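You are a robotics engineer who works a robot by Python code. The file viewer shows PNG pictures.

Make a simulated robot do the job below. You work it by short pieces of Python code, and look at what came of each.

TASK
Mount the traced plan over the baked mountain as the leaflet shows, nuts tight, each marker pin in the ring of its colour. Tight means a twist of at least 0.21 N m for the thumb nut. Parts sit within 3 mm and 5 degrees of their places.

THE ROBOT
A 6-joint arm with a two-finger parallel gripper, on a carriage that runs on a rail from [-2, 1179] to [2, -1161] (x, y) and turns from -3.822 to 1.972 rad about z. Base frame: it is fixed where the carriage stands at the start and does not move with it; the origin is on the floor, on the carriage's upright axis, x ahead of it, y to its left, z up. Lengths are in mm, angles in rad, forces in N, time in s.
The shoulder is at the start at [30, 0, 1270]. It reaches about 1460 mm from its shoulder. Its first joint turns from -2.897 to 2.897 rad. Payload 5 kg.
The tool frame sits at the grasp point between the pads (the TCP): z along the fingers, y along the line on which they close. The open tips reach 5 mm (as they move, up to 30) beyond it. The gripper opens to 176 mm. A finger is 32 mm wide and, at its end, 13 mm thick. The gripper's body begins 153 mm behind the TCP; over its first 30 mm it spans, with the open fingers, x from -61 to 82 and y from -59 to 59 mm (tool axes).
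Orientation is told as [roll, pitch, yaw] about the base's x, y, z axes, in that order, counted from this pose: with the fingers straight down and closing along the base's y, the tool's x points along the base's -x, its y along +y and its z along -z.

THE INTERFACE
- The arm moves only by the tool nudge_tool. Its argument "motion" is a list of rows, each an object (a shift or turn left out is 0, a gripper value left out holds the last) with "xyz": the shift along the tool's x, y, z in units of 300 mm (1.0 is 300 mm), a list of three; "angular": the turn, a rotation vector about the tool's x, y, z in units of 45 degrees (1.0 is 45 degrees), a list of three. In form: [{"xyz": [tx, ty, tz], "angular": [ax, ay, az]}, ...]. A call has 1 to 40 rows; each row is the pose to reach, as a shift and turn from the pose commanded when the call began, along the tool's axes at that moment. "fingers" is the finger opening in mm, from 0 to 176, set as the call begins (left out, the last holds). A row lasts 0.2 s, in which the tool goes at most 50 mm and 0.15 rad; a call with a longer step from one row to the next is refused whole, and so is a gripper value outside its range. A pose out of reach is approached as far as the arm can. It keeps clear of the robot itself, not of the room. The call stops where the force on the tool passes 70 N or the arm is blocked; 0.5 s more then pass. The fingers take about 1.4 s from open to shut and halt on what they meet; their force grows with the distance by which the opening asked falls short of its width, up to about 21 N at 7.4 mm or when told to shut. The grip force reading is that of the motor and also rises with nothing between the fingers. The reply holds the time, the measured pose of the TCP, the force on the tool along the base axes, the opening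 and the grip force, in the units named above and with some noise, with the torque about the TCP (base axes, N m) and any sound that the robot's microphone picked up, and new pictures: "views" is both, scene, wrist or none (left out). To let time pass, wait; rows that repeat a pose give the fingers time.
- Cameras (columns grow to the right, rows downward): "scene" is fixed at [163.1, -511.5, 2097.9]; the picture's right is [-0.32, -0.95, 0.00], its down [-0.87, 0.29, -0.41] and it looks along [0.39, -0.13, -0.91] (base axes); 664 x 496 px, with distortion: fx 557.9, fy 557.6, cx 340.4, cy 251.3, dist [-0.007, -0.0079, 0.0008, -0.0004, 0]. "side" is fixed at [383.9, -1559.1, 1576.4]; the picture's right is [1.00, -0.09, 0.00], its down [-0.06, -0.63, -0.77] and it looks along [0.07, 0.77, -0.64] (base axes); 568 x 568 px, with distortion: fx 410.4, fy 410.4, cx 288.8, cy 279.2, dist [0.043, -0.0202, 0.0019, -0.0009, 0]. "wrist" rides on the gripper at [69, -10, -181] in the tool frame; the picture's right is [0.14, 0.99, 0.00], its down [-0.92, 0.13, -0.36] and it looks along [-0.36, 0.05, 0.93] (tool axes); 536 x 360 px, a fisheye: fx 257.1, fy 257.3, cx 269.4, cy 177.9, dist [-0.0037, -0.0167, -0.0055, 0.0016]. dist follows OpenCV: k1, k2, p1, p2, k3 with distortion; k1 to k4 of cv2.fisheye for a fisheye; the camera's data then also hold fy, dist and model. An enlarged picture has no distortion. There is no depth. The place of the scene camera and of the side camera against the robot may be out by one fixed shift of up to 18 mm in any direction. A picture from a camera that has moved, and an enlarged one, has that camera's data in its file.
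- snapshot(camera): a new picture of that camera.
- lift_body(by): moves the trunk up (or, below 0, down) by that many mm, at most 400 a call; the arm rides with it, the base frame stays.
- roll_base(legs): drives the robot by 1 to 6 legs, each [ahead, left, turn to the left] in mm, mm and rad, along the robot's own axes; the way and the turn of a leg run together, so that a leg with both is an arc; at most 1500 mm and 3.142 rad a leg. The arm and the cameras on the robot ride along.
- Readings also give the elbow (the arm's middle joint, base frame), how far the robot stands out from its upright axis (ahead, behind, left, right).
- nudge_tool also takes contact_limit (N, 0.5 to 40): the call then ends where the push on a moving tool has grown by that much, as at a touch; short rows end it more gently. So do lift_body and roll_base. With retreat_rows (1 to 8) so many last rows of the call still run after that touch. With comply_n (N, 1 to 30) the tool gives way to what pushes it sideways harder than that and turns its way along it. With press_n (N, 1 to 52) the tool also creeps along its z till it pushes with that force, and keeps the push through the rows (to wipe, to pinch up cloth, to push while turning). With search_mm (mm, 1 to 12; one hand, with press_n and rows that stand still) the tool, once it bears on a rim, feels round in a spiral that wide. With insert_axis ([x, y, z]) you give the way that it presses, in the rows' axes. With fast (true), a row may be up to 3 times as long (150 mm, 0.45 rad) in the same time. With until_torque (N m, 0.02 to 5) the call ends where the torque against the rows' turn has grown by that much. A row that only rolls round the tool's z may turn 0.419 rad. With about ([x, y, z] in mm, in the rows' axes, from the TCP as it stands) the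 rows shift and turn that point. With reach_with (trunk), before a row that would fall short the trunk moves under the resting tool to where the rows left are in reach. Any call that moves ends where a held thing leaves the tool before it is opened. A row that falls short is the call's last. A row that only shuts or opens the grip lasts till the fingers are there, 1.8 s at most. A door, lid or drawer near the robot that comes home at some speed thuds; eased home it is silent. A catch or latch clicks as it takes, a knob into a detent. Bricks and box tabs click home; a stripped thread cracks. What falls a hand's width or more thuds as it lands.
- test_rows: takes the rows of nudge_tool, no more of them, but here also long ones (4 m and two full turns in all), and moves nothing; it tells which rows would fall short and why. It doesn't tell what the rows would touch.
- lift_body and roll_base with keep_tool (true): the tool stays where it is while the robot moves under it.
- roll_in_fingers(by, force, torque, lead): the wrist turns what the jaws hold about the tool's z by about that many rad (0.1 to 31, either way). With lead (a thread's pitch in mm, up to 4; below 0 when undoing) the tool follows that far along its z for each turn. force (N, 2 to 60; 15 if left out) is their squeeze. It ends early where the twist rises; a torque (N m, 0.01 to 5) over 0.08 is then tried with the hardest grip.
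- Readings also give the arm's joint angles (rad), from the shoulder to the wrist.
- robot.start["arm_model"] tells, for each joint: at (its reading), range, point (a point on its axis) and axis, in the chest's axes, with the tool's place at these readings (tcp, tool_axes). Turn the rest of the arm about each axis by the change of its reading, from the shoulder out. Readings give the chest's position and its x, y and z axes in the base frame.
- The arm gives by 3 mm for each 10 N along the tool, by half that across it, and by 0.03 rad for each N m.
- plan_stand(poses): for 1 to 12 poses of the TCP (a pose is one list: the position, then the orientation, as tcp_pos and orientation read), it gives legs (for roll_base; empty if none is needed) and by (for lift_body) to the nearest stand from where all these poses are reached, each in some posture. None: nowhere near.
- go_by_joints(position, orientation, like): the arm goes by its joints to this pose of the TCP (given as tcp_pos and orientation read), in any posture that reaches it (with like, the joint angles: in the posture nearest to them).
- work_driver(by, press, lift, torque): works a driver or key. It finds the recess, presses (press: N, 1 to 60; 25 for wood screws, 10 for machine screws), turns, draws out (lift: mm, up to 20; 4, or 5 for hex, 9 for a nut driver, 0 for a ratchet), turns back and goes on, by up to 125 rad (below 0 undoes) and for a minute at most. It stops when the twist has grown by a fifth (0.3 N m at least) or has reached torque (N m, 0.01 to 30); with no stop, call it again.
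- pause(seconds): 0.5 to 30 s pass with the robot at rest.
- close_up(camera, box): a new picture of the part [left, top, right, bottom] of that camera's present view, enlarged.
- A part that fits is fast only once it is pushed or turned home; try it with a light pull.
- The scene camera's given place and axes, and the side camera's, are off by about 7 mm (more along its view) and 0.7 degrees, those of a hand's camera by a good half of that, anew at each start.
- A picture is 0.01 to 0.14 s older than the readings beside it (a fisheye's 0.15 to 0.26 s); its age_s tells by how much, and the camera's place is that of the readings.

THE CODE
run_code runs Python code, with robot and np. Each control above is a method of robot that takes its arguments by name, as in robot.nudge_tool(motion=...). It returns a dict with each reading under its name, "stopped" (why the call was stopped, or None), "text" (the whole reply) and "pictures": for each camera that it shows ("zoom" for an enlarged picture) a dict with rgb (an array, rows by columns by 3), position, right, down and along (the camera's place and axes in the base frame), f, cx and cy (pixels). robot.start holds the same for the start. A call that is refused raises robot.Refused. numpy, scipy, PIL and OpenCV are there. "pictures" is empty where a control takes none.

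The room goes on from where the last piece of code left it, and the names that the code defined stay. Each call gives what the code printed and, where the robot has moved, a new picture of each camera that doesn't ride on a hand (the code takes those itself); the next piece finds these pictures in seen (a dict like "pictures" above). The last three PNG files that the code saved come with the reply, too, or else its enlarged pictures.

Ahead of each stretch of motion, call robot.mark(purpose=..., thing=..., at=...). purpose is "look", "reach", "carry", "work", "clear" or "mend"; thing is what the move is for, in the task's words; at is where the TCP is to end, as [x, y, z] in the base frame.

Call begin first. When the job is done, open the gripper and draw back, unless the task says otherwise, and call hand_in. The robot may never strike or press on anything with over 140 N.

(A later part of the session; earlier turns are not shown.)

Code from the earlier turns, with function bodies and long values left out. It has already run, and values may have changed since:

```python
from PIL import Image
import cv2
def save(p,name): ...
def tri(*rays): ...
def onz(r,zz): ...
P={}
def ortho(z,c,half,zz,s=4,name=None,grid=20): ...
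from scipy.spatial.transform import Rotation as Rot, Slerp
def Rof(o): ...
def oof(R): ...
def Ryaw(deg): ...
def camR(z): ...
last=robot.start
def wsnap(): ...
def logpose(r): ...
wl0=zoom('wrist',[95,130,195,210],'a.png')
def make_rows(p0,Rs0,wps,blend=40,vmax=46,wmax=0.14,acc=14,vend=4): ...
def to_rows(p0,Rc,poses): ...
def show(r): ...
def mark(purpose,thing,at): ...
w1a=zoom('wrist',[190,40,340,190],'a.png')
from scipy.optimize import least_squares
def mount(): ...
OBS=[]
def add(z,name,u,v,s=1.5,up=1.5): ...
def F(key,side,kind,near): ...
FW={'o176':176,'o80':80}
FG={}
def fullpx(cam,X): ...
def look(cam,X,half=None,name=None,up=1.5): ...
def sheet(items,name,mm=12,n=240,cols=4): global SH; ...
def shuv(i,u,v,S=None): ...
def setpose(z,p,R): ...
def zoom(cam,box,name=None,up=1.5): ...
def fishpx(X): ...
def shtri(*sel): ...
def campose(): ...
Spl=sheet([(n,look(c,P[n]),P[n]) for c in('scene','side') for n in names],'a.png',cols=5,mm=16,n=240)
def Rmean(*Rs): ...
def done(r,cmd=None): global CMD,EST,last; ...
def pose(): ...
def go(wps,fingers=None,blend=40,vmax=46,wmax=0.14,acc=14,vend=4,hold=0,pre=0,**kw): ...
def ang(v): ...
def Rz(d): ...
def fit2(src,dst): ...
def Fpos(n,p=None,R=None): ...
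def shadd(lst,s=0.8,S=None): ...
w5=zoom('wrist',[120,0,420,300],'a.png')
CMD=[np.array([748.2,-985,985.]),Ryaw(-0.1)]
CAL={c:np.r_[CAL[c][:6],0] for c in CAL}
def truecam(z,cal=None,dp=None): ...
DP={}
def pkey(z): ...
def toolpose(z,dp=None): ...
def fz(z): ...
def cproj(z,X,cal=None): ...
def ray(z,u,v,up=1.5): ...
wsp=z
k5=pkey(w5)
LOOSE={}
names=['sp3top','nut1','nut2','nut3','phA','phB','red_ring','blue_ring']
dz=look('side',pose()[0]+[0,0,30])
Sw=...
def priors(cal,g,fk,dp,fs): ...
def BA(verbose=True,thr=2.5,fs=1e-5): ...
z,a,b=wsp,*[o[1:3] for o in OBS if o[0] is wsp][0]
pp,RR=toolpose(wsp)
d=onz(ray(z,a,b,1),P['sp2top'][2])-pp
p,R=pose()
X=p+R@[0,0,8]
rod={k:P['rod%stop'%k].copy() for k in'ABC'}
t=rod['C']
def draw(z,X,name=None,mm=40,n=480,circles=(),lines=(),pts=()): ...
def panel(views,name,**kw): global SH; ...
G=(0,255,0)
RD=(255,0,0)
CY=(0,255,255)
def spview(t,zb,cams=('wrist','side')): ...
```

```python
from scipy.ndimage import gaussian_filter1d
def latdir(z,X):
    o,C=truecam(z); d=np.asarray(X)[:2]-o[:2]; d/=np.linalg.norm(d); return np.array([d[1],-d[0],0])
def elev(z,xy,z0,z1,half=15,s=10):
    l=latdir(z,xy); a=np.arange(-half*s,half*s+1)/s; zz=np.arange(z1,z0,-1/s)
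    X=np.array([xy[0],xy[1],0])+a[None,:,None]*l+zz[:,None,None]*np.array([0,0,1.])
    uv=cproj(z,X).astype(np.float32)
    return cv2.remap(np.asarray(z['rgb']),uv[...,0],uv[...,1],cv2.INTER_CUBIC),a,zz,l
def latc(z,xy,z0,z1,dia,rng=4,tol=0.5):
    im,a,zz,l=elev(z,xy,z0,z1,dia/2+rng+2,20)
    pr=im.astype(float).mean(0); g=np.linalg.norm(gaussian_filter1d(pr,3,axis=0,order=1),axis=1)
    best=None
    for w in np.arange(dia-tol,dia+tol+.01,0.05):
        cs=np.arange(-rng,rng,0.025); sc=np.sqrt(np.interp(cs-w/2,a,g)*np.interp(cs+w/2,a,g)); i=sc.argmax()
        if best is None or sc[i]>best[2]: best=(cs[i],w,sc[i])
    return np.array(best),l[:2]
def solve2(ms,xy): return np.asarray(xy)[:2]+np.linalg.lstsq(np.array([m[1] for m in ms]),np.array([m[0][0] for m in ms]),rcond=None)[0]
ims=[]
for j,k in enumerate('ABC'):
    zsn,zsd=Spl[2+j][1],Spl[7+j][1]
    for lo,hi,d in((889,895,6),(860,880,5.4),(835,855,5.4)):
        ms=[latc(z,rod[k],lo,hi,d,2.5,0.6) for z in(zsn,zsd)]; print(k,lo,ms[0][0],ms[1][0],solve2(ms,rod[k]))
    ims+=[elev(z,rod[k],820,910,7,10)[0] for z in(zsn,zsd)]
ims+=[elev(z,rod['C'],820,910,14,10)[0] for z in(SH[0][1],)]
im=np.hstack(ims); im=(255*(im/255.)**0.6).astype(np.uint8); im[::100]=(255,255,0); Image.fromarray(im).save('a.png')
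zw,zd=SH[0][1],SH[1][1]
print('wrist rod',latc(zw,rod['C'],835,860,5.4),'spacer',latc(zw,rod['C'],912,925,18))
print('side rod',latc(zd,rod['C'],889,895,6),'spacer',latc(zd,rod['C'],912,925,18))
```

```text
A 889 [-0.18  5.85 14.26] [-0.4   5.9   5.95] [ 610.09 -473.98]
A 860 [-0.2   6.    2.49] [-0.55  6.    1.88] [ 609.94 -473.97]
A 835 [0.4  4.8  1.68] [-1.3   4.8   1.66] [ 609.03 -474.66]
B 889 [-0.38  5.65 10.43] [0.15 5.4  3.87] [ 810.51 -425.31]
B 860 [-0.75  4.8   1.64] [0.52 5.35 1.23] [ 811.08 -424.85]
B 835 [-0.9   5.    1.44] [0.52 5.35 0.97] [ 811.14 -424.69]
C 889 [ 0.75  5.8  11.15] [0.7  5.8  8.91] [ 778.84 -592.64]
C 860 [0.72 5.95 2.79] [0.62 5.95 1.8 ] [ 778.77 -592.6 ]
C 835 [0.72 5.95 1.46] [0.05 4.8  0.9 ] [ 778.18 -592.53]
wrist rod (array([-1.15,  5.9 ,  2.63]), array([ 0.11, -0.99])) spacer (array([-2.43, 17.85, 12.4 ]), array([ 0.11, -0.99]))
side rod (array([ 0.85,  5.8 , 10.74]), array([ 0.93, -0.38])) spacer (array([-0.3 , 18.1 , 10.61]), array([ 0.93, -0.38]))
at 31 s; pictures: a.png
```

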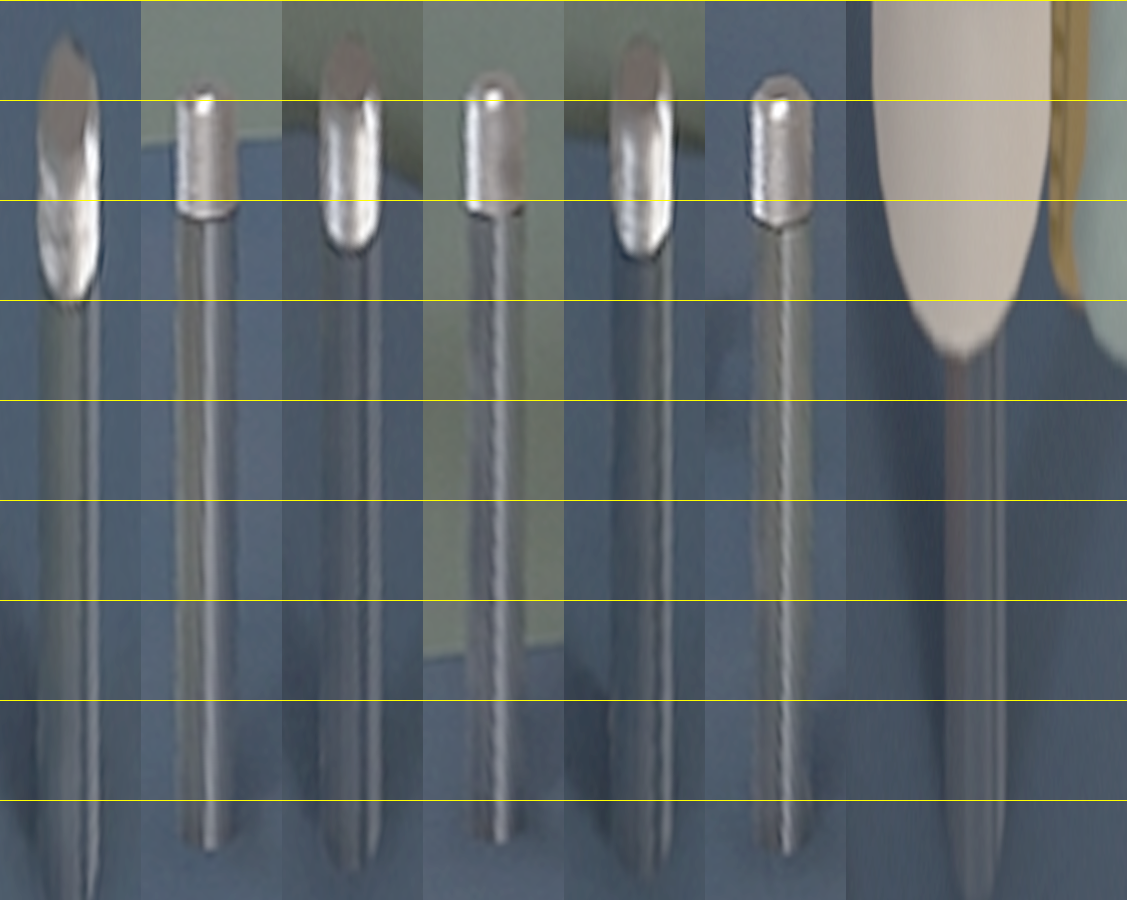

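```python
rod={'A':np.array([610.05,-474.0,900.3]),'B':np.array([810.6,-425.3,901.]),'C':np.array([778.8,-592.6,901.])}
def goc(wps,**kw):
    """guarded move; after a stop the command lies on the row's line"""
    tgt=np.array(wps[-1][0],float); Rg=CMD[1]
    for w in wps:
        if w[1] is not None: Rg=w[1]
    r=go(wps,**kw)
    if r['stopped']: CMD[0]=np.array([tgt[0],tgt[1],CMD[0][2]]); CMD[1]=Rg
    return r
c=CMD[0]+[0.75,-1.2,0]
goc([((c[0],c[1],971),None),((c[0],c[1],892),None)],blend=1,vmax=5,acc=4,vend=3,contact_limit=5)
spview(rod['C']-[0,0,45],827);
```

```text
t 35.4 pos [ 778.  -592.7  894.3] rpy [ 0.23 -0.4   0.23] F [-0.3  0.1 -0.8] M [ 0.01 -0.03  0.  ] w 17.8 gf 20.4 stop stopped in row 18: the force on the tool changed by as much as was asked; the commanded pose now lies on the row's line, as far along as the tool got
  q [ 0.15  0.89  0.    1.86  0.01  0.39 -0.17] ["joints allow a turn about the tool's z of: [3.142, -2.793]", "stopped in row 18: the force on the tool changed by as much as was asked; the commanded pose now lies on the row's line, as far along as the tool got"]
  cam [ 778.41 -592.37  895.3 ] [ 0.22 -0.13  0.06] cmd [ 778.2  -592.54  894.8 ] [ 0.23 -0.27  0.15]
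at 35 s; pictures: scene, side, a.png
```

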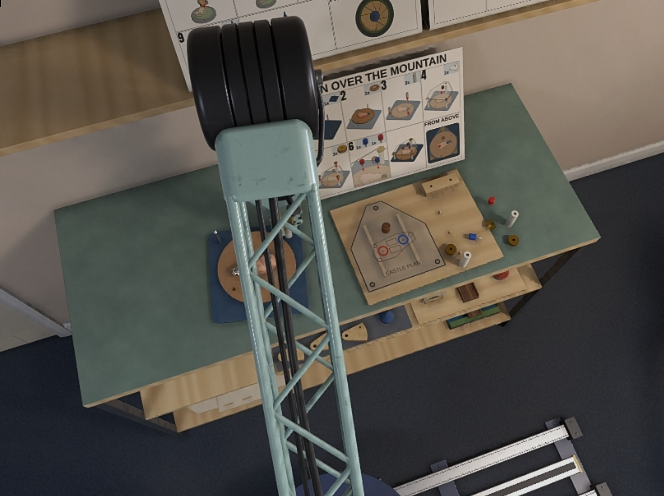

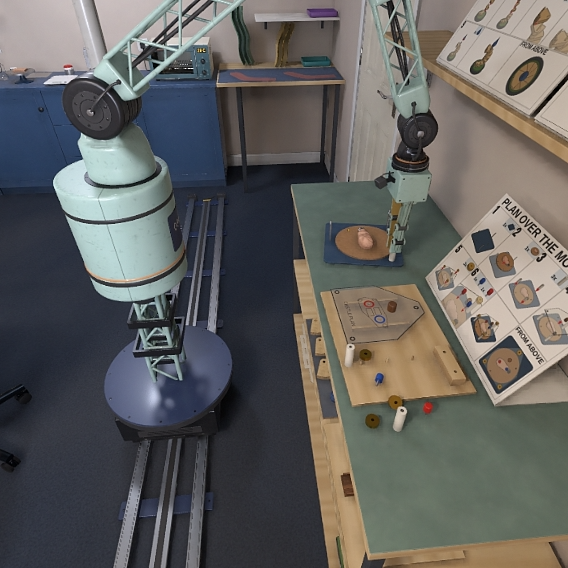

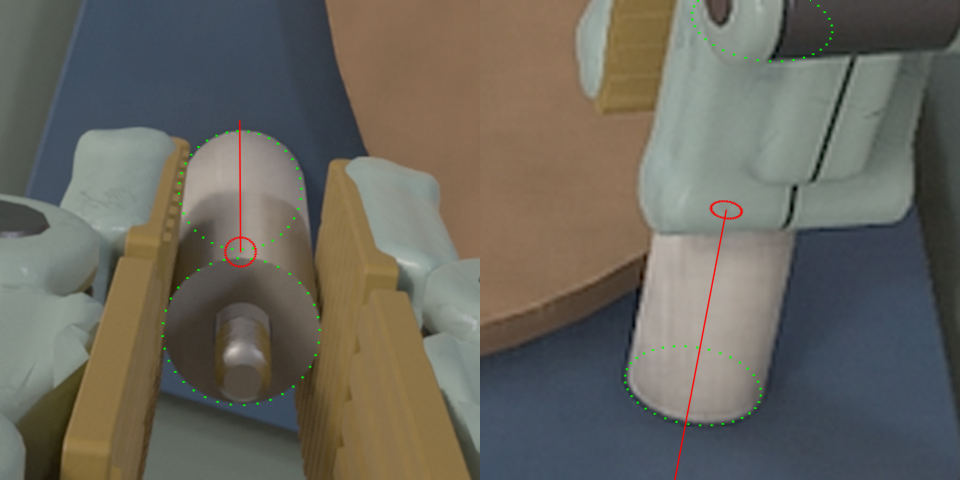

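```python
c=CMD[0].copy(); s=P['sp1top']
mark('clear','spacer',[c[0],c[1],965])
go([((c[0],c[1],962),None),((s[0]+30,c[1],968),None)],fingers=40,pre=2,blend=25)
mark('reach','spacer',[s[0],s[1],895])
c=CMD[0].copy(); Rk=CMD[1]; y0=last['robot x, y, heading'][1]
r=done(robot.roll_base(legs=[[0,float(s[1]-c[1]),0]])); print(r['robot x, y, heading'])
CMD=[np.array([c[0]+0.6,c[1]+r['robot x, y, heading'][1]-y0,c[2]]),Rk]; print(CMD[0])
go([((s[0],s[1],935),None),((s[0],s[1],894.5),None)],hold=1)
def spcheck(top):
    p,R=pose(); X=np.array([p[0],p[1],top]); zw=look('wrist',X)
    m=latc(zw,X,top-12,top-2,18,5); print(m)
    panel([(zw,X),(look('scene',X),X)],'a.png',mm=30,n=400,circles=[(X,9,G),(X,3.5,G)]); return m
m=spcheck(s[2])
```

```text
t 38.5 pos [ 597.9 -593.3  966.8] rpy [ 0.17 -0.57  0.17] F [-0.1  0.5  0.4] M [-0.03  0.01 -0.02] w 39.7 gf 0.1 stop None
  q [ 0.2   0.67  0.    2.28  0.03  0.19 -0.23] ["joints allow a turn about the tool's z of: [3.142, -2.793]"]
  cam [ 595.53 -593.69  968.07] [ 0.18 -0.36  0.08] cmd [ 597.66 -593.03  968.  ] [0. 0. 0.]
t 41.3 pos [ 597.1 -977.   966.8] rpy [ 0.17 -0.23  0.06] F [ 0.4  0.1 -0.6] M [-0.01  0.04  0.01] w 39.7 gf 0.1 stop None
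  q [ 0.2   0.67  0.    2.27  0.03  0.2  -0.23] []
  cam [ 596.97 -976.16  967.31] [ 0.18 -0.15  0.01] cmd [ 597.04 -976.58  967.06] [ 0.18 -0.19  0.03]
[-0.7, -858.0, -0.002]
[ 598.26 -973.43  968.  ]
t 42.7 pos [ 566.9 -977.8  893.2] rpy [ 0.11 -0.17  0.06] F [-0.3  0.1  0. ] M [ 0.   -0.05 -0.01] w 39.7 gf 0.0 stop None
  q [ 0.21  0.79  0.    2.33  0.13  0.02 -0.34] ["joints allow a turn about the tool's z of: [5.585, -3.491]"]
  cam [ 567.37 -977.81  893.85] [ 0.05 -0.12  0.06] cmd [ 567.66 -973.85  894.5 ] [0. 0. 0.]
(array([-3.75, 17.5 ,  4.13]), array([ 0.13, -0.99]))
at 43 s; pictures: scene, side, a.png
```

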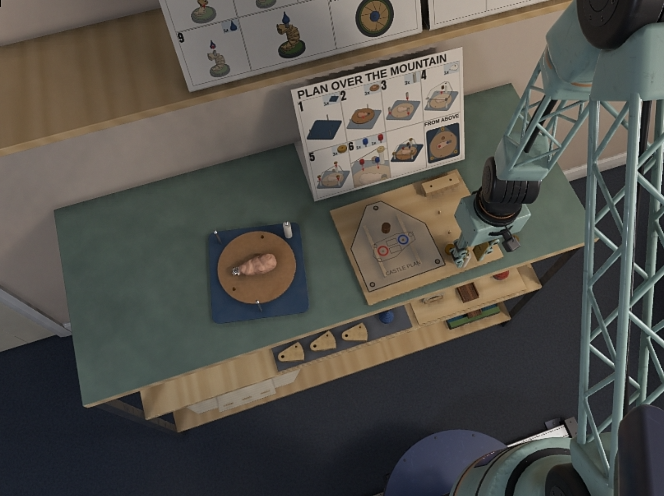

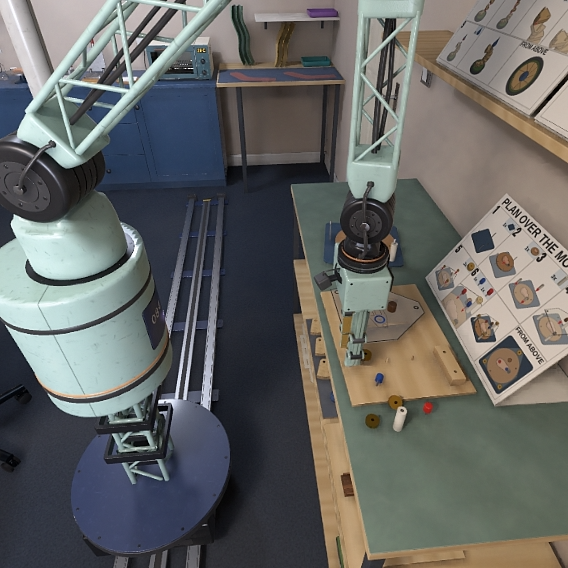

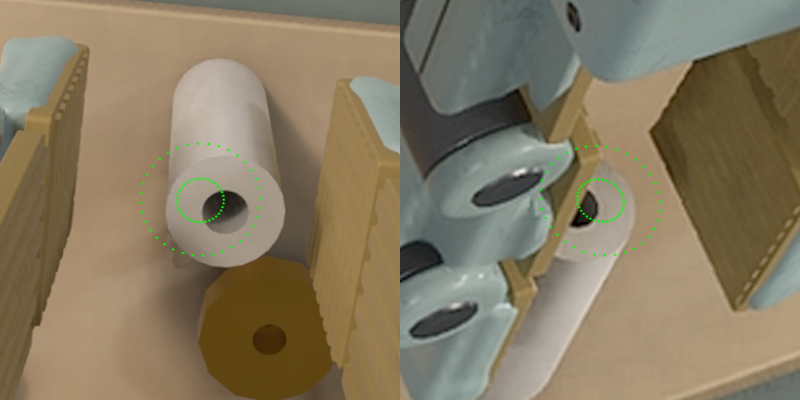

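```python
CMD=[np.array([567.3,-977.5,894.5]),Ryaw(-0.12)]
z,a,b=shuv(0,225.5,211); d=onz(ray(z,a,b,1),s[2])-pose()[0]; print(d)
go([(CMD[0]+[d[0],d[1],1],None)],fingers=0,hold=3)
print(pose()[0]); zoff=pose()[0][2]-(s[2]-59)
assert 16<last['grip_width']<19.5
t=rod['B']; mark('carry','spacer',[t[0],t[1],896]); c=CMD[0].copy()
go([((c[0]+4,c[1],940),None),((c[0]+50,c[1]+90,1005),None),((t[0],t[1],1005),Ryaw(0)),((t[0],t[1],977),None)],blend=45,hold=2)
def spalign(t,zoff):
    zb=pose()[0][2]-zoff
    S=spview(t,zb,('wrist','side','scene')); ms=[]
    for (lab,z,*_),(lo,hi) in zip(S,((835,860),(889,895),(850,875))):
        a=latc(z,t,lo,hi,5.9,3,0.15); b=latc(z,t,zb+2,zb+12,18,5,0.3); print(z['cam'],'rod',a[0],'spacer',b[0],a[1]); ms.append((a[0]-b[0],a[1]))
    print('wrist+side',solve2(ms[:2],[0,0]),'scene+side',solve2(ms[1:],[0,0]),'bottom z',zb); return solve2(ms,[0,0])
d=spalign(t,zoff); print(d)
```

```text
[ 1.25  4.05 -8.36]
t 43.6 pos [ 568.7 -972.4  894.3] rpy [ 0.11 -0.17  0.06] F [ 0.1  0.8 -0.3] M [ 0.02  0.   -0.01] w 16.7 gf 20.0 stop None
  q [ 0.2   0.79  0.    2.33  0.13  0.02 -0.34] ['mean force: [-0.03, 0.08, 0.02]', "joints allow a turn about the tool's z of: [5.411, -3.491]"]
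  cam [ 568.84 -973.64  893.61] [ 0.03 -0.17 -0.08] cmd [ 568.55 -973.45  895.5 ] [ 0.    0.   -0.12]
[ 568.66 -973.23  894.73]
t 48.0 pos [ 784.8 -443.9 1011.2] rpy [-0.74  0.34  0.  ] F [ 6.9  0.8 -3.5] M [-0.22  1.13 -0.02] w 16.7 gf 20.5 stop stopped in row 18: the arm was blocked (hand on something outside); the commanded pose is now the measured one
  q [-0.51  0.85  0.    1.56 -0.01  0.74  0.52] ["joints allow a turn about the tool's z of: [2.443, -3.491]", 'the wrist leant on something, up to 161 N', 'hardest press of base, trunk or arm so far: 109 N', 'stops so far: 1', 'stopped in row 18: the arm was blocked (hand on something outside); the commanded pose is now the measured one']
  cam [ 786.26 -444.95 1012.94] [-0.83  0.37 -0.15] cmd [ 785.53 -444.43 1012.07] [-0.79  0.35 -0.07]
wrist rod [1.3  6.05 1.67] spacer [-2.2  18.3   2.12] [ 0.27 -0.96]
side rod [0.22 5.75 4.15] spacer [-0.15 18.1   0.38] [ 0.94 -0.35]
scene rod [0.2  5.9  1.67] spacer [ 2.2  18.3   1.37] [ 0.14 -0.99]
wrist+side [-1.09 -3.94] scene+side [1.23 2.2 ] bottom z 943.5075116796581
[ 0.65 -0.52]
at 48 s; hardest press of base, trunk or arm so far: 109 N; pictures: scene, side, a.png
```

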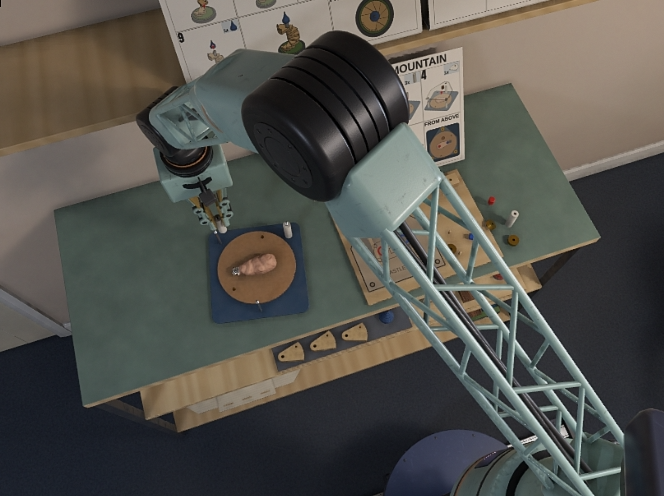

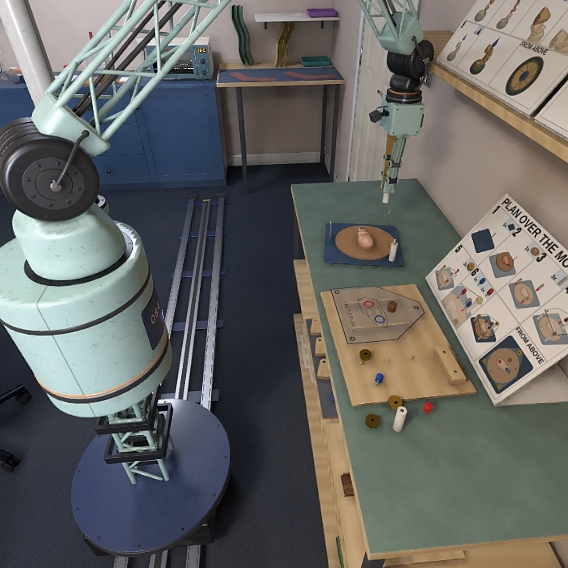

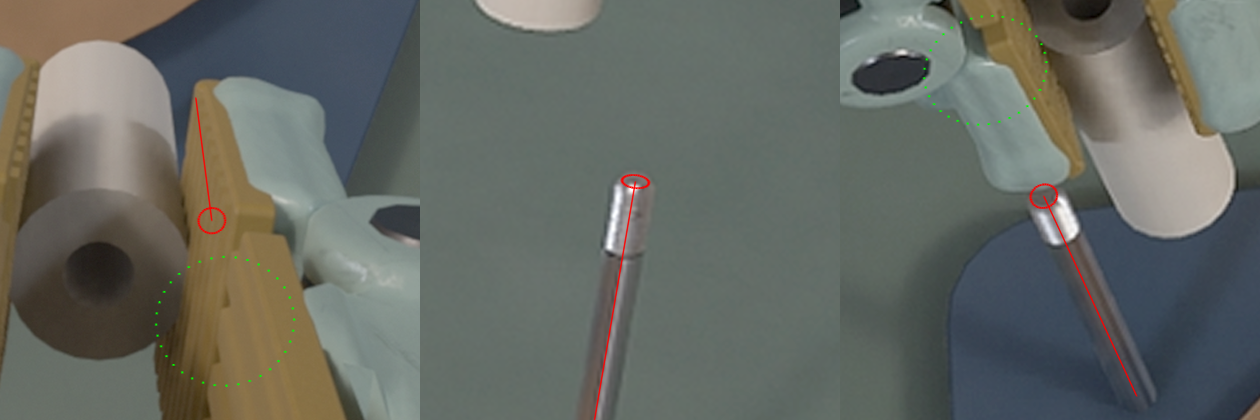

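```python
print(last['text'])
sh_d=zoom('side',[360,0,480,120],'a.png')
sh_s=zoom('scene',[110,60,270,180],'b.png')
sh_d2=zoom('side',[378,0,568,190],'c.png')
```

```text
clock: 48.0
tcp_pos: [784.8, -443.9, 1011.2]
orientation: [-0.013, 0.006, 0.0]
contact_force: [6.9, 0.8, -3.5]
moment: [-0.22, 1.13, -0.02]
grip_width: 16.7
gripper_force: 20.5
joint angles: [-0.511, 0.853, 0.0, 1.557, -0.014, 0.745, 0.518]
elbow: [486.7, -608.7, 1662.5]
joints allow a turn about the tool's z of: [2.443, -3.491]
the wrist leant on something, up to 161 N
trunk travel left (down, up): [-237.0, 113.0]
robot x, y, heading: [-0.7, -858.2, -0.002]
stands out: [856.0, 247.0, 2271.0, 531.0]
chest position: [0.9, -862.4, 1269.4]
chest axes: [[1.0, -0.003, 0.0014], [0.003, 1.0, 0.0007], [-0.0014, -0.0007, 1.0]]
hardest press of base, trunk or arm so far: 109 N
stops so far: 1
stopped in row 18: the arm was blocked (hand on something outside); the commanded pose is now the measured one
at 48 s; hardest press of base, trunk or arm so far: 109 N; pictures: a.png, b.png, c.png
```

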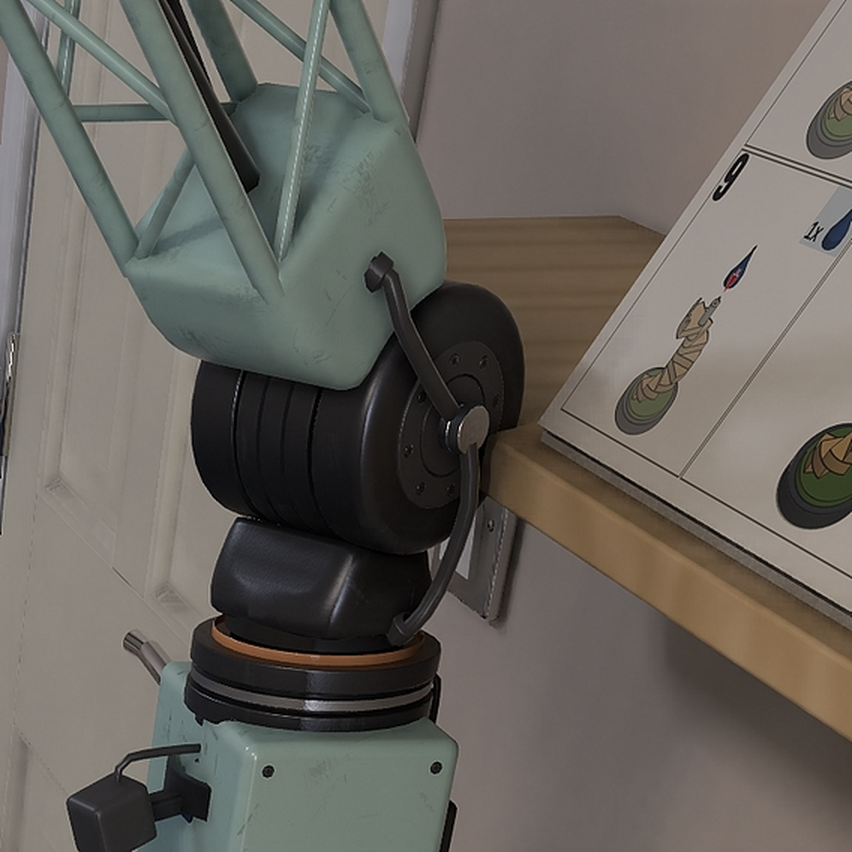

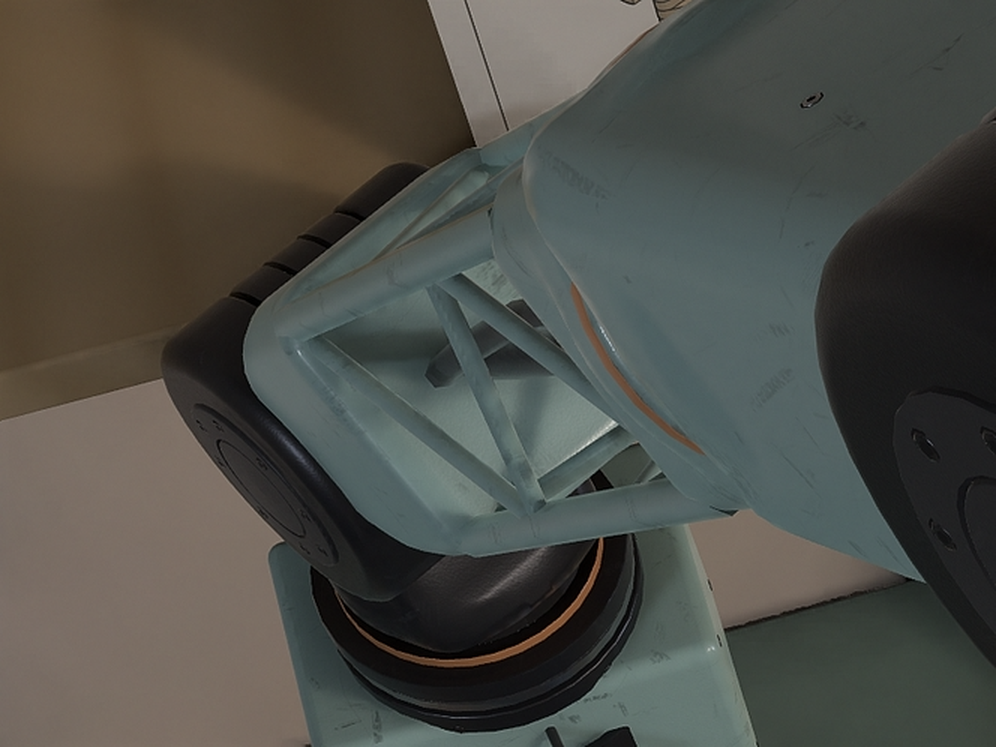

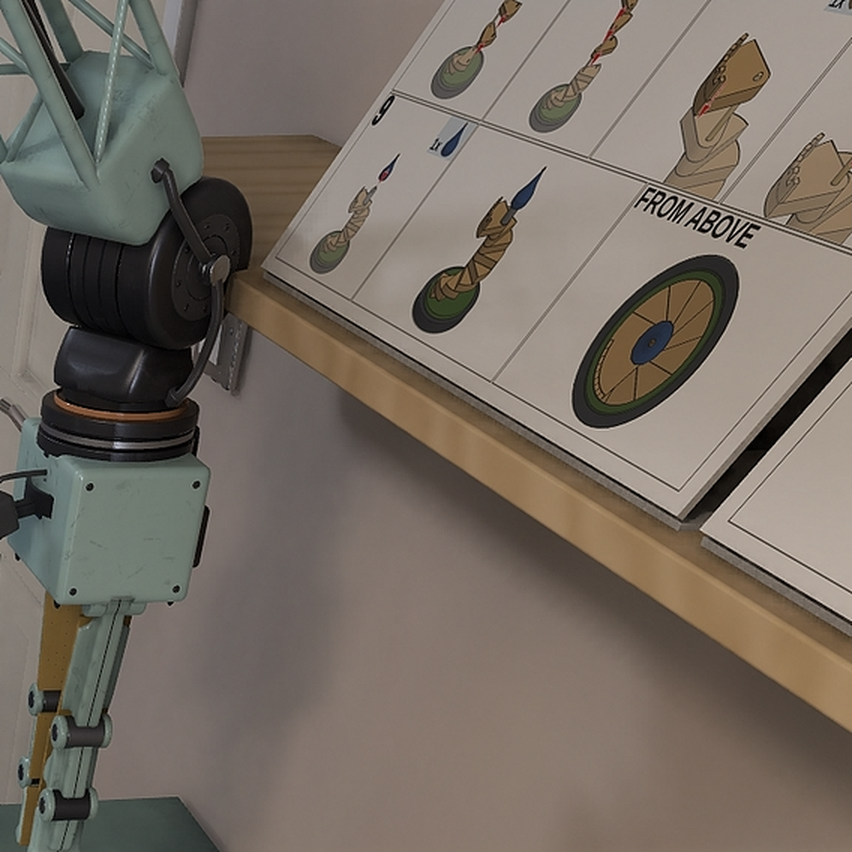

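```python
def plane(z,a,b):
    o,d1=ray(z,*a);_,d2=ray(z,*b);n=np.cross(d1,d2);n/=np.linalg.norm(n);return n,n@o
def isect(p1,p2,y): return np.linalg.solve(np.array([p1[0],p2[0],[0,1,0]]),[p1[1],p2[1],y])
for nm,a,b in(('bottom',plane(sh_s,(0,420),(160,378)),plane(sh_d2,(228,312),(852,732))),('top',plane(sh_s,(0,376),(170,330)),plane(sh_d2,(235,272),(852,657)))):
    print(nm,[isect(a,b,y) for y in(-300,-450,-900)])
am=robot.start['arm_model']
def fk(q,chest,axes=np.eye(3)):
    Rr=np.eye(3);tt=np.zeros(3);fr=[]
    for i in range(7):
        ax=np.array(am['axis'][i]);pt=np.array(am['point'][i])
        Q=Rot.from_rotvec(ax*(q[i]-am['at'][i])).as_matrix()
        fr.append((np.array(chest)+axes@(Rr@pt+tt),axes@Rr@ax))
        tt=Rr@(pt-Q@pt)+tt;Rr=Rr@Q
    return fr,np.array(chest)+axes@(Rr@np.array(am['tcp'])+tt)
fr,tc=fk(last['joint angles'],last['chest position'],np.array(last['chest axes']).T); print(tc,fr[5],fr[4])
W,axw=fr[5]
def ring(c,ax,r,n=48):
    u=np.cross(ax,[0,0,1.]) if abs(ax[2])<0.9 else np.cross(ax,[1.,0,0]);u/=np.linalg.norm(u);v=np.cross(ax,u);a=np.linspace(0,2*np.pi,n,endpoint=False)
    return c+r*(np.outer(np.cos(a),u)+np.outer(np.sin(a),v))
def overlay(z,pts,name,up=1.5):
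    im=cv2.resize((255*(np.asarray(z['rgb'])/255.)**0.6).astype(np.uint8),None,fx=up,fy=up,interpolation=cv2.INTER_CUBIC)
    for X,col in pts:
        for q in (cproj(z,X)+0.5)*up-0.5: cv2.circle(im,(int(q[0]),int(q[1])),2,col,-1)
    Image.fromarray(im).save(name)
fa=fr[4][1]; nn=np.cross(fa,axw)
box=np.array([W-fa*l+axw*a*45+nn*b*45 for l in np.arange(40,260,10) for a in(-1,1) for b in(-1,1)])
pts=[(ring(W+axw*52,axw,54),G),(ring(W-axw*52,axw,54),RD),(W+np.outer(np.arange(-70,71,10),axw),CY),(box,(255,255,0))]
overlay(sh_d,pts,'a.png');overlay(sh_s,pts,'b.png')
a=np.asarray(robot.start['pictures']['side']['rgb']).astype(float);b=np.asarray(seen['side']['rgb']).astype(float)
Image.fromarray(np.clip(np.abs(a-b)*3,0,255).astype(np.uint8)[:450,280:]).resize((576,900)).save('c.png')
```

```text
bottom [array([ 824.73, -300.  , 1322.29]), array([ 824.78, -450.  , 1322.43]), array([ 824.96, -900.  , 1322.86])]
top [array([ 818.35, -300.  , 1345.35]), array([ 821.87, -450.  , 1343.59]), array([ 832.45, -900.  , 1338.31])]
[ 786.2  -445.53 1011.34] (array([ 788.03, -440.86, 1344.3 ]), array([-0.5 ,  0.87, -0.01])) (array([ 601.  , -545.02, 1581.95]), array([ 0.58,  0.33, -0.74]))
at 48 s; hardest press of base, trunk or arm so far: 109 N; pictures: a.png, b.png, c.png
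```

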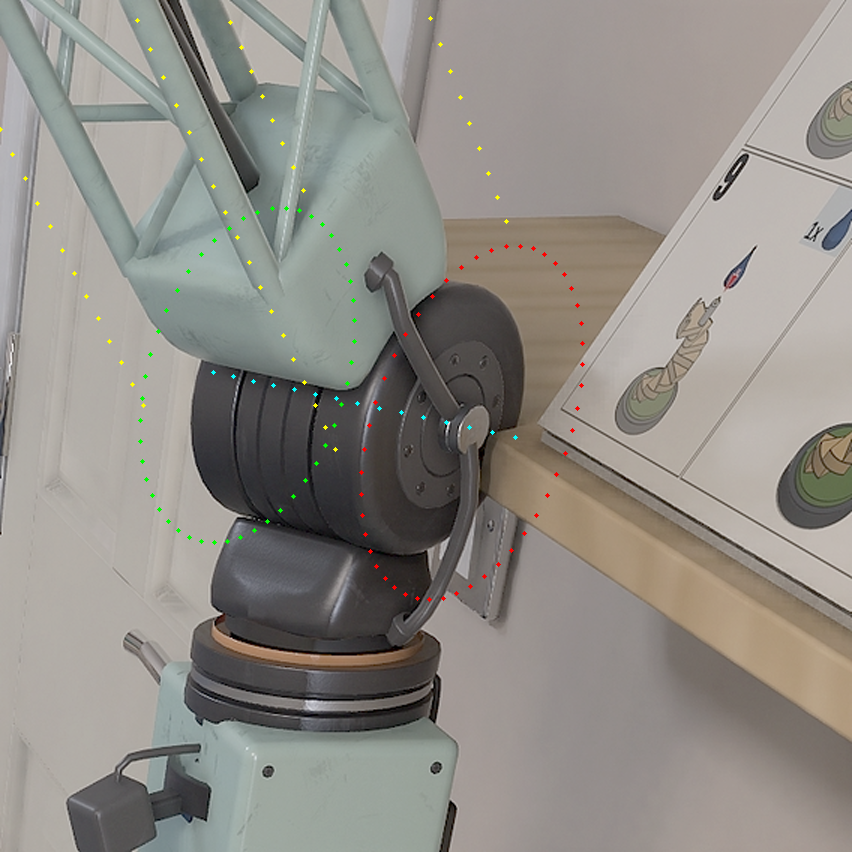

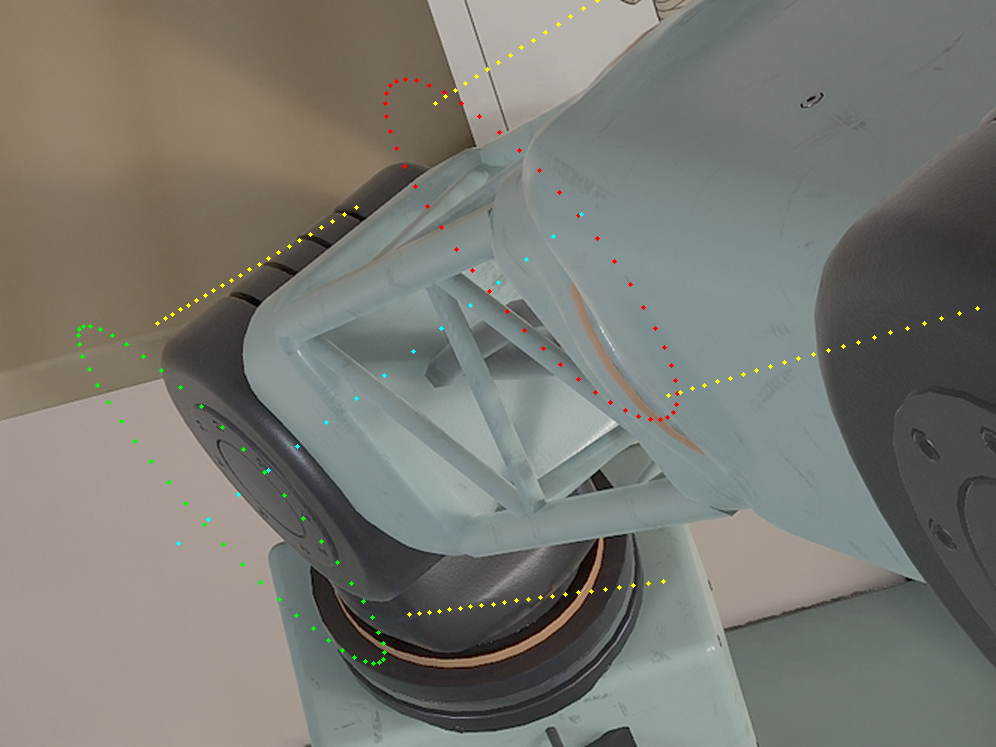

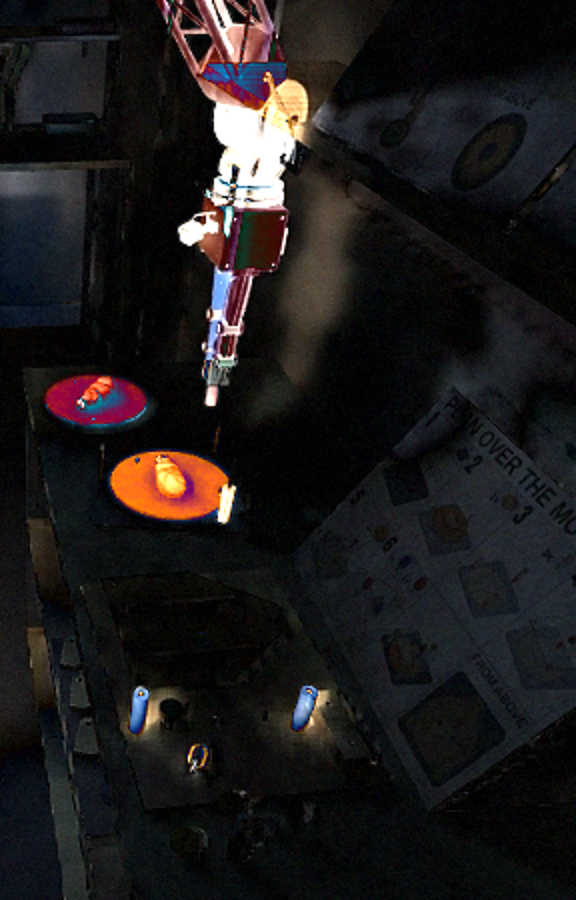

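```python
def armpts(p,R,chest=None):
    ch=np.array(chest if chest is not None else last['chest position'],float); S=ch+[30,0,0]
    W=p-333*R[:,2]; d=W-S; r=np.hypot(d[0],d[1]); e=np.array([d[0]/r,d[1]/r,0]); D=np.linalg.norm(d)
    a=np.arctan2(d[2],r)+np.arccos(np.clip((651.2**2+D*D-472.6**2)/(2*651.2*D),-1,1))
    E=S+651.2*(np.cos(a)*e+np.sin(a)*np.array([0,0,1.])); fa=(W-E)/np.linalg.norm(W-E)
    ax=np.cross(fa,R[:,2]); q6=np.arcsin(min(1,np.linalg.norm(ax))); ax/=np.linalg.norm(ax)+1e-9; nn=np.cross(fa,ax)
    pts=[ring(W+ax*s*38,ax,42,24) for s in(-1,0,1)]+[np.array([W-fa*l+ax*a_*(30+l*0.04)+nn*b*(28+l*0.04) for l in np.arange(30,300,15) for a_ in(-1,1) for b in(-1,1)])]
    pts+=[ring(p-R[:,2]*l,R[:,2],44,16) for l in(250,270,290)]
    pts+=[p+np.array([[x,y,z] for x in(-61,95) for y in(-60,60) for z in(-153,-245)])@R.T]
    return np.vstack(pts),W,fa,q6,D
def shelfd(X):
    X=np.atleast_2d(X); dx=824.8-X[:,0]; dz=1322.4-X[:,2]
    return np.where((dx>0)&(dz>0),np.hypot(dx,dz),np.maximum(dx,dz))
def clear(p,R,chest=None):
    X,W,fa,q6,D=armpts(np.array(p,float),R,chest)
    return min(shelfd(X).min(),shelfd(W-np.outer(np.arange(0,300,5),fa)).min()-40)
print('now',clear(*pose()),'rod C before',clear([778,-591,1005],Ryaw(0),[0,-480,1270]))
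for zc in(1270,1150,1040): print(zc,'nut on B',clear([810.6,-425,936],Ryaw(0),[0,-861,zc]),armpts(np.array([610,-958,857.]),Ryaw(0),[0,-861,zc])[3])
def plan(wps,blend=40,vmax=46,wmax=0.14,acc=14,vend=4): return make_rows(CMD[0],CMD[1],wps,blend,vmax,wmax,acc,vend)
def go(wps,fingers=None,blend=40,vmax=46,wmax=0.14,acc=14,vend=4,hold=0,pre=0,minclear=20,**kw):
    p0,Rc=CMD
    ps=[(p0,Rc)]*pre+make_rows(p0,Rc,wps,blend,vmax,wmax,acc,vend); ps+= [ps[-1]]*hold
    assert len(ps)<=40,len(ps)
    cl=[clear(*q) for q in ps]; assert min(cl)>=minclear,np.round(cl)
    if fingers is not None: kw['fingers']=float(fingers)
    free=not any(k in kw for k in('press_n','comply_n','search_mm'))
    r=done(robot.nudge_tool(motion=to_rows(p0,Rc,ps),**kw),ps[-1] if free else None)
    if r['stopped'] and not any(k in kw for k in('contact_limit','until_torque','search_mm')): raise RuntimeError(r['stopped'])
    return r
t=rod['A']; c=CMD[0].copy()
wps=[((c[0]-50,c[1]-10,c[2]-3),Ryaw(0)),((t[0],t[1],1000),None),((t[0],t[1],977),None)]
print(np.round([clear(*q) for q in plan(wps)]))
mark('mend','spacer',[t[0],t[1],977])
go(wps,hold=2,minclear=-30)
d=spalign(t,zoff); print(d)
```

```text
now -18.096347639184046 rod C before -0.3230081404453813
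1270 nut on B 5.8841660494604255 0.1382590219797812
1150 nut on B 9.940198756824898 0.334376394187861
1040 nut on B 11.400000047287449 0.5462502642272202
[ -9.  12.  43.  83. 122. 152. 159. 159.]
t 50.3 pos [ 612.3 -474.9  974.7] rpy [-0.11  0.17 -0.06] F [-1.2  0.2  0.6] M [ 0.04 -0.01 -0.01] w 16.7 gf 20.7 stop None
  q [-0.59  0.73  0.    2.    0.    0.41  0.59] ['mean force: [0.08, 0.33, -0.48]', "joints allow a turn about the tool's z of: [2.443, -3.491]", 'the wrist leant on something, up to 32 N', 'hardest press of base, trunk or arm so far: 109 N', 'stops so far: 1']
  cam [ 610.58 -474.7   977.02] [-0.16  0.3  -0.14] cmd [ 610.05 -474.    977.  ] [0. 0. 0.]
wrist rod [-0.83  6.05  2.8 ] spacer [-0.12 17.7   4.74] [ 0.13 -0.99]
side rod [0.02 5.85 5.3 ] spacer [ 0.78 17.95  5.71] [ 0.98 -0.21]
scene rod [-0.08  6.05  1.5 ] spacer [-1.32 18.05  7.24] [ 0.1  -0.99]
wrist+side [-0.64  0.62] scene+side [-1.05 -1.36] bottom z 907.8656397207874
[-0.88 -0.39]
at 50 s; hardest press of base, trunk or arm so far: 109 N; pictures: scene, side, a.png
```

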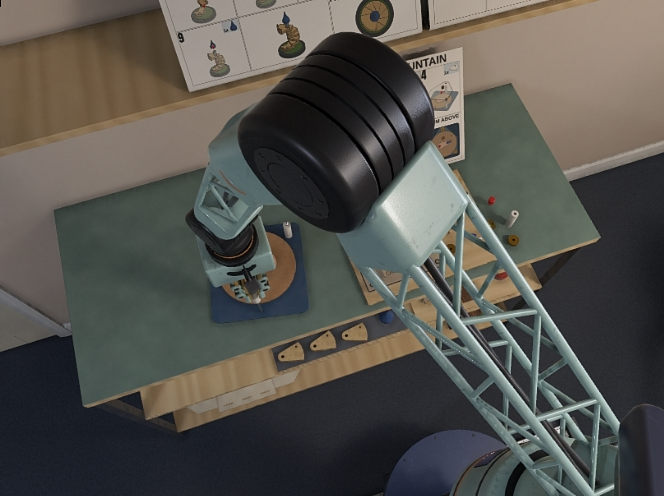

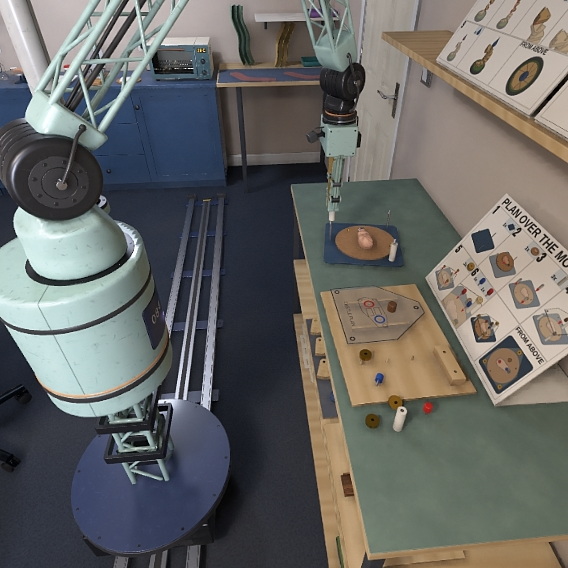

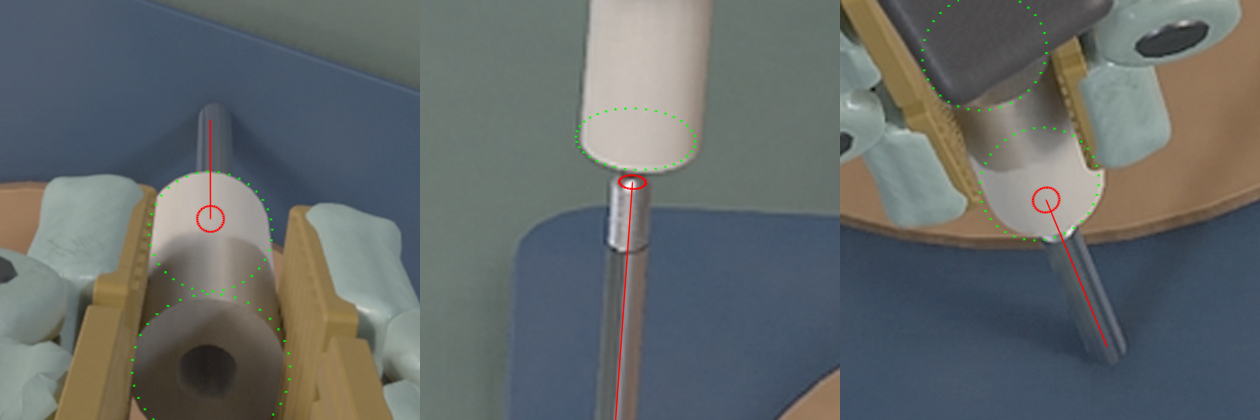

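```python
mark('carry','spacer',[t[0],t[1],895])
c=CMD[0]+[-0.85,-0.2,0]
goc([((c[0],c[1],972),None),((c[0],c[1],892),None)],blend=1,vmax=5,acc=4,vend=3,contact_limit=5)
spview(rod['A']-[0,0,45],827);
zl_s=zoom('scene',[285,40,475,205]); zl_d=zoom('side',[420,190,568,410])
for a,b in[((65,153),(391,10)),((135,486),(182,229)),((586,359),(358,555))]: print(tri(ray(zl_s,*a,1),ray(zl_d,*b,1)))
zs6=zoom('scene',[455,185,535,255],'b.png'); zd6=zoom('side',[360,360,440,440],'c.png')
```

```text
t 54.6 pos [ 610.  -474.2  894.4] rpy [-0.23  0.17 -0.06] F [0.7 0.7 0.3] M [ 0.01 -0.04 -0.04] w 16.7 gf 20.6 stop stopped in row 18: the force on the tool changed by as much as was asked; the commanded pose now lies on the row's line, as far along as the tool got
  q [-0.59  0.85  0.    2.    0.    0.3   0.59] ["joints allow a turn about the tool's z of: [2.443, -3.491]", 'hardest press of base, trunk or arm so far: 109 N', 'stops so far: 1', "stopped in row 18: the force on the tool changed by as much as was asked; the commanded pose now lies on the row's line, as far along as the tool got"]
  cam [ 610.34 -473.76  895.  ] [-0.18  0.31 -0.12] cmd [ 610.17 -473.98  894.7 ] [-0.21  0.24 -0.09]
(array([1001.84, -686.93, 1083.17]), [0.92, 0.92])
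(array([ 852.7 , -684.39,  822.22]), [0.71, 0.71])
(array([  847.47, -1104.44,   823.66]), [0.06, 0.06])
at 55 s; hardest press of base, trunk or arm so far: 109 N; pictures: scene, side, a.png, b.png, c.png
```

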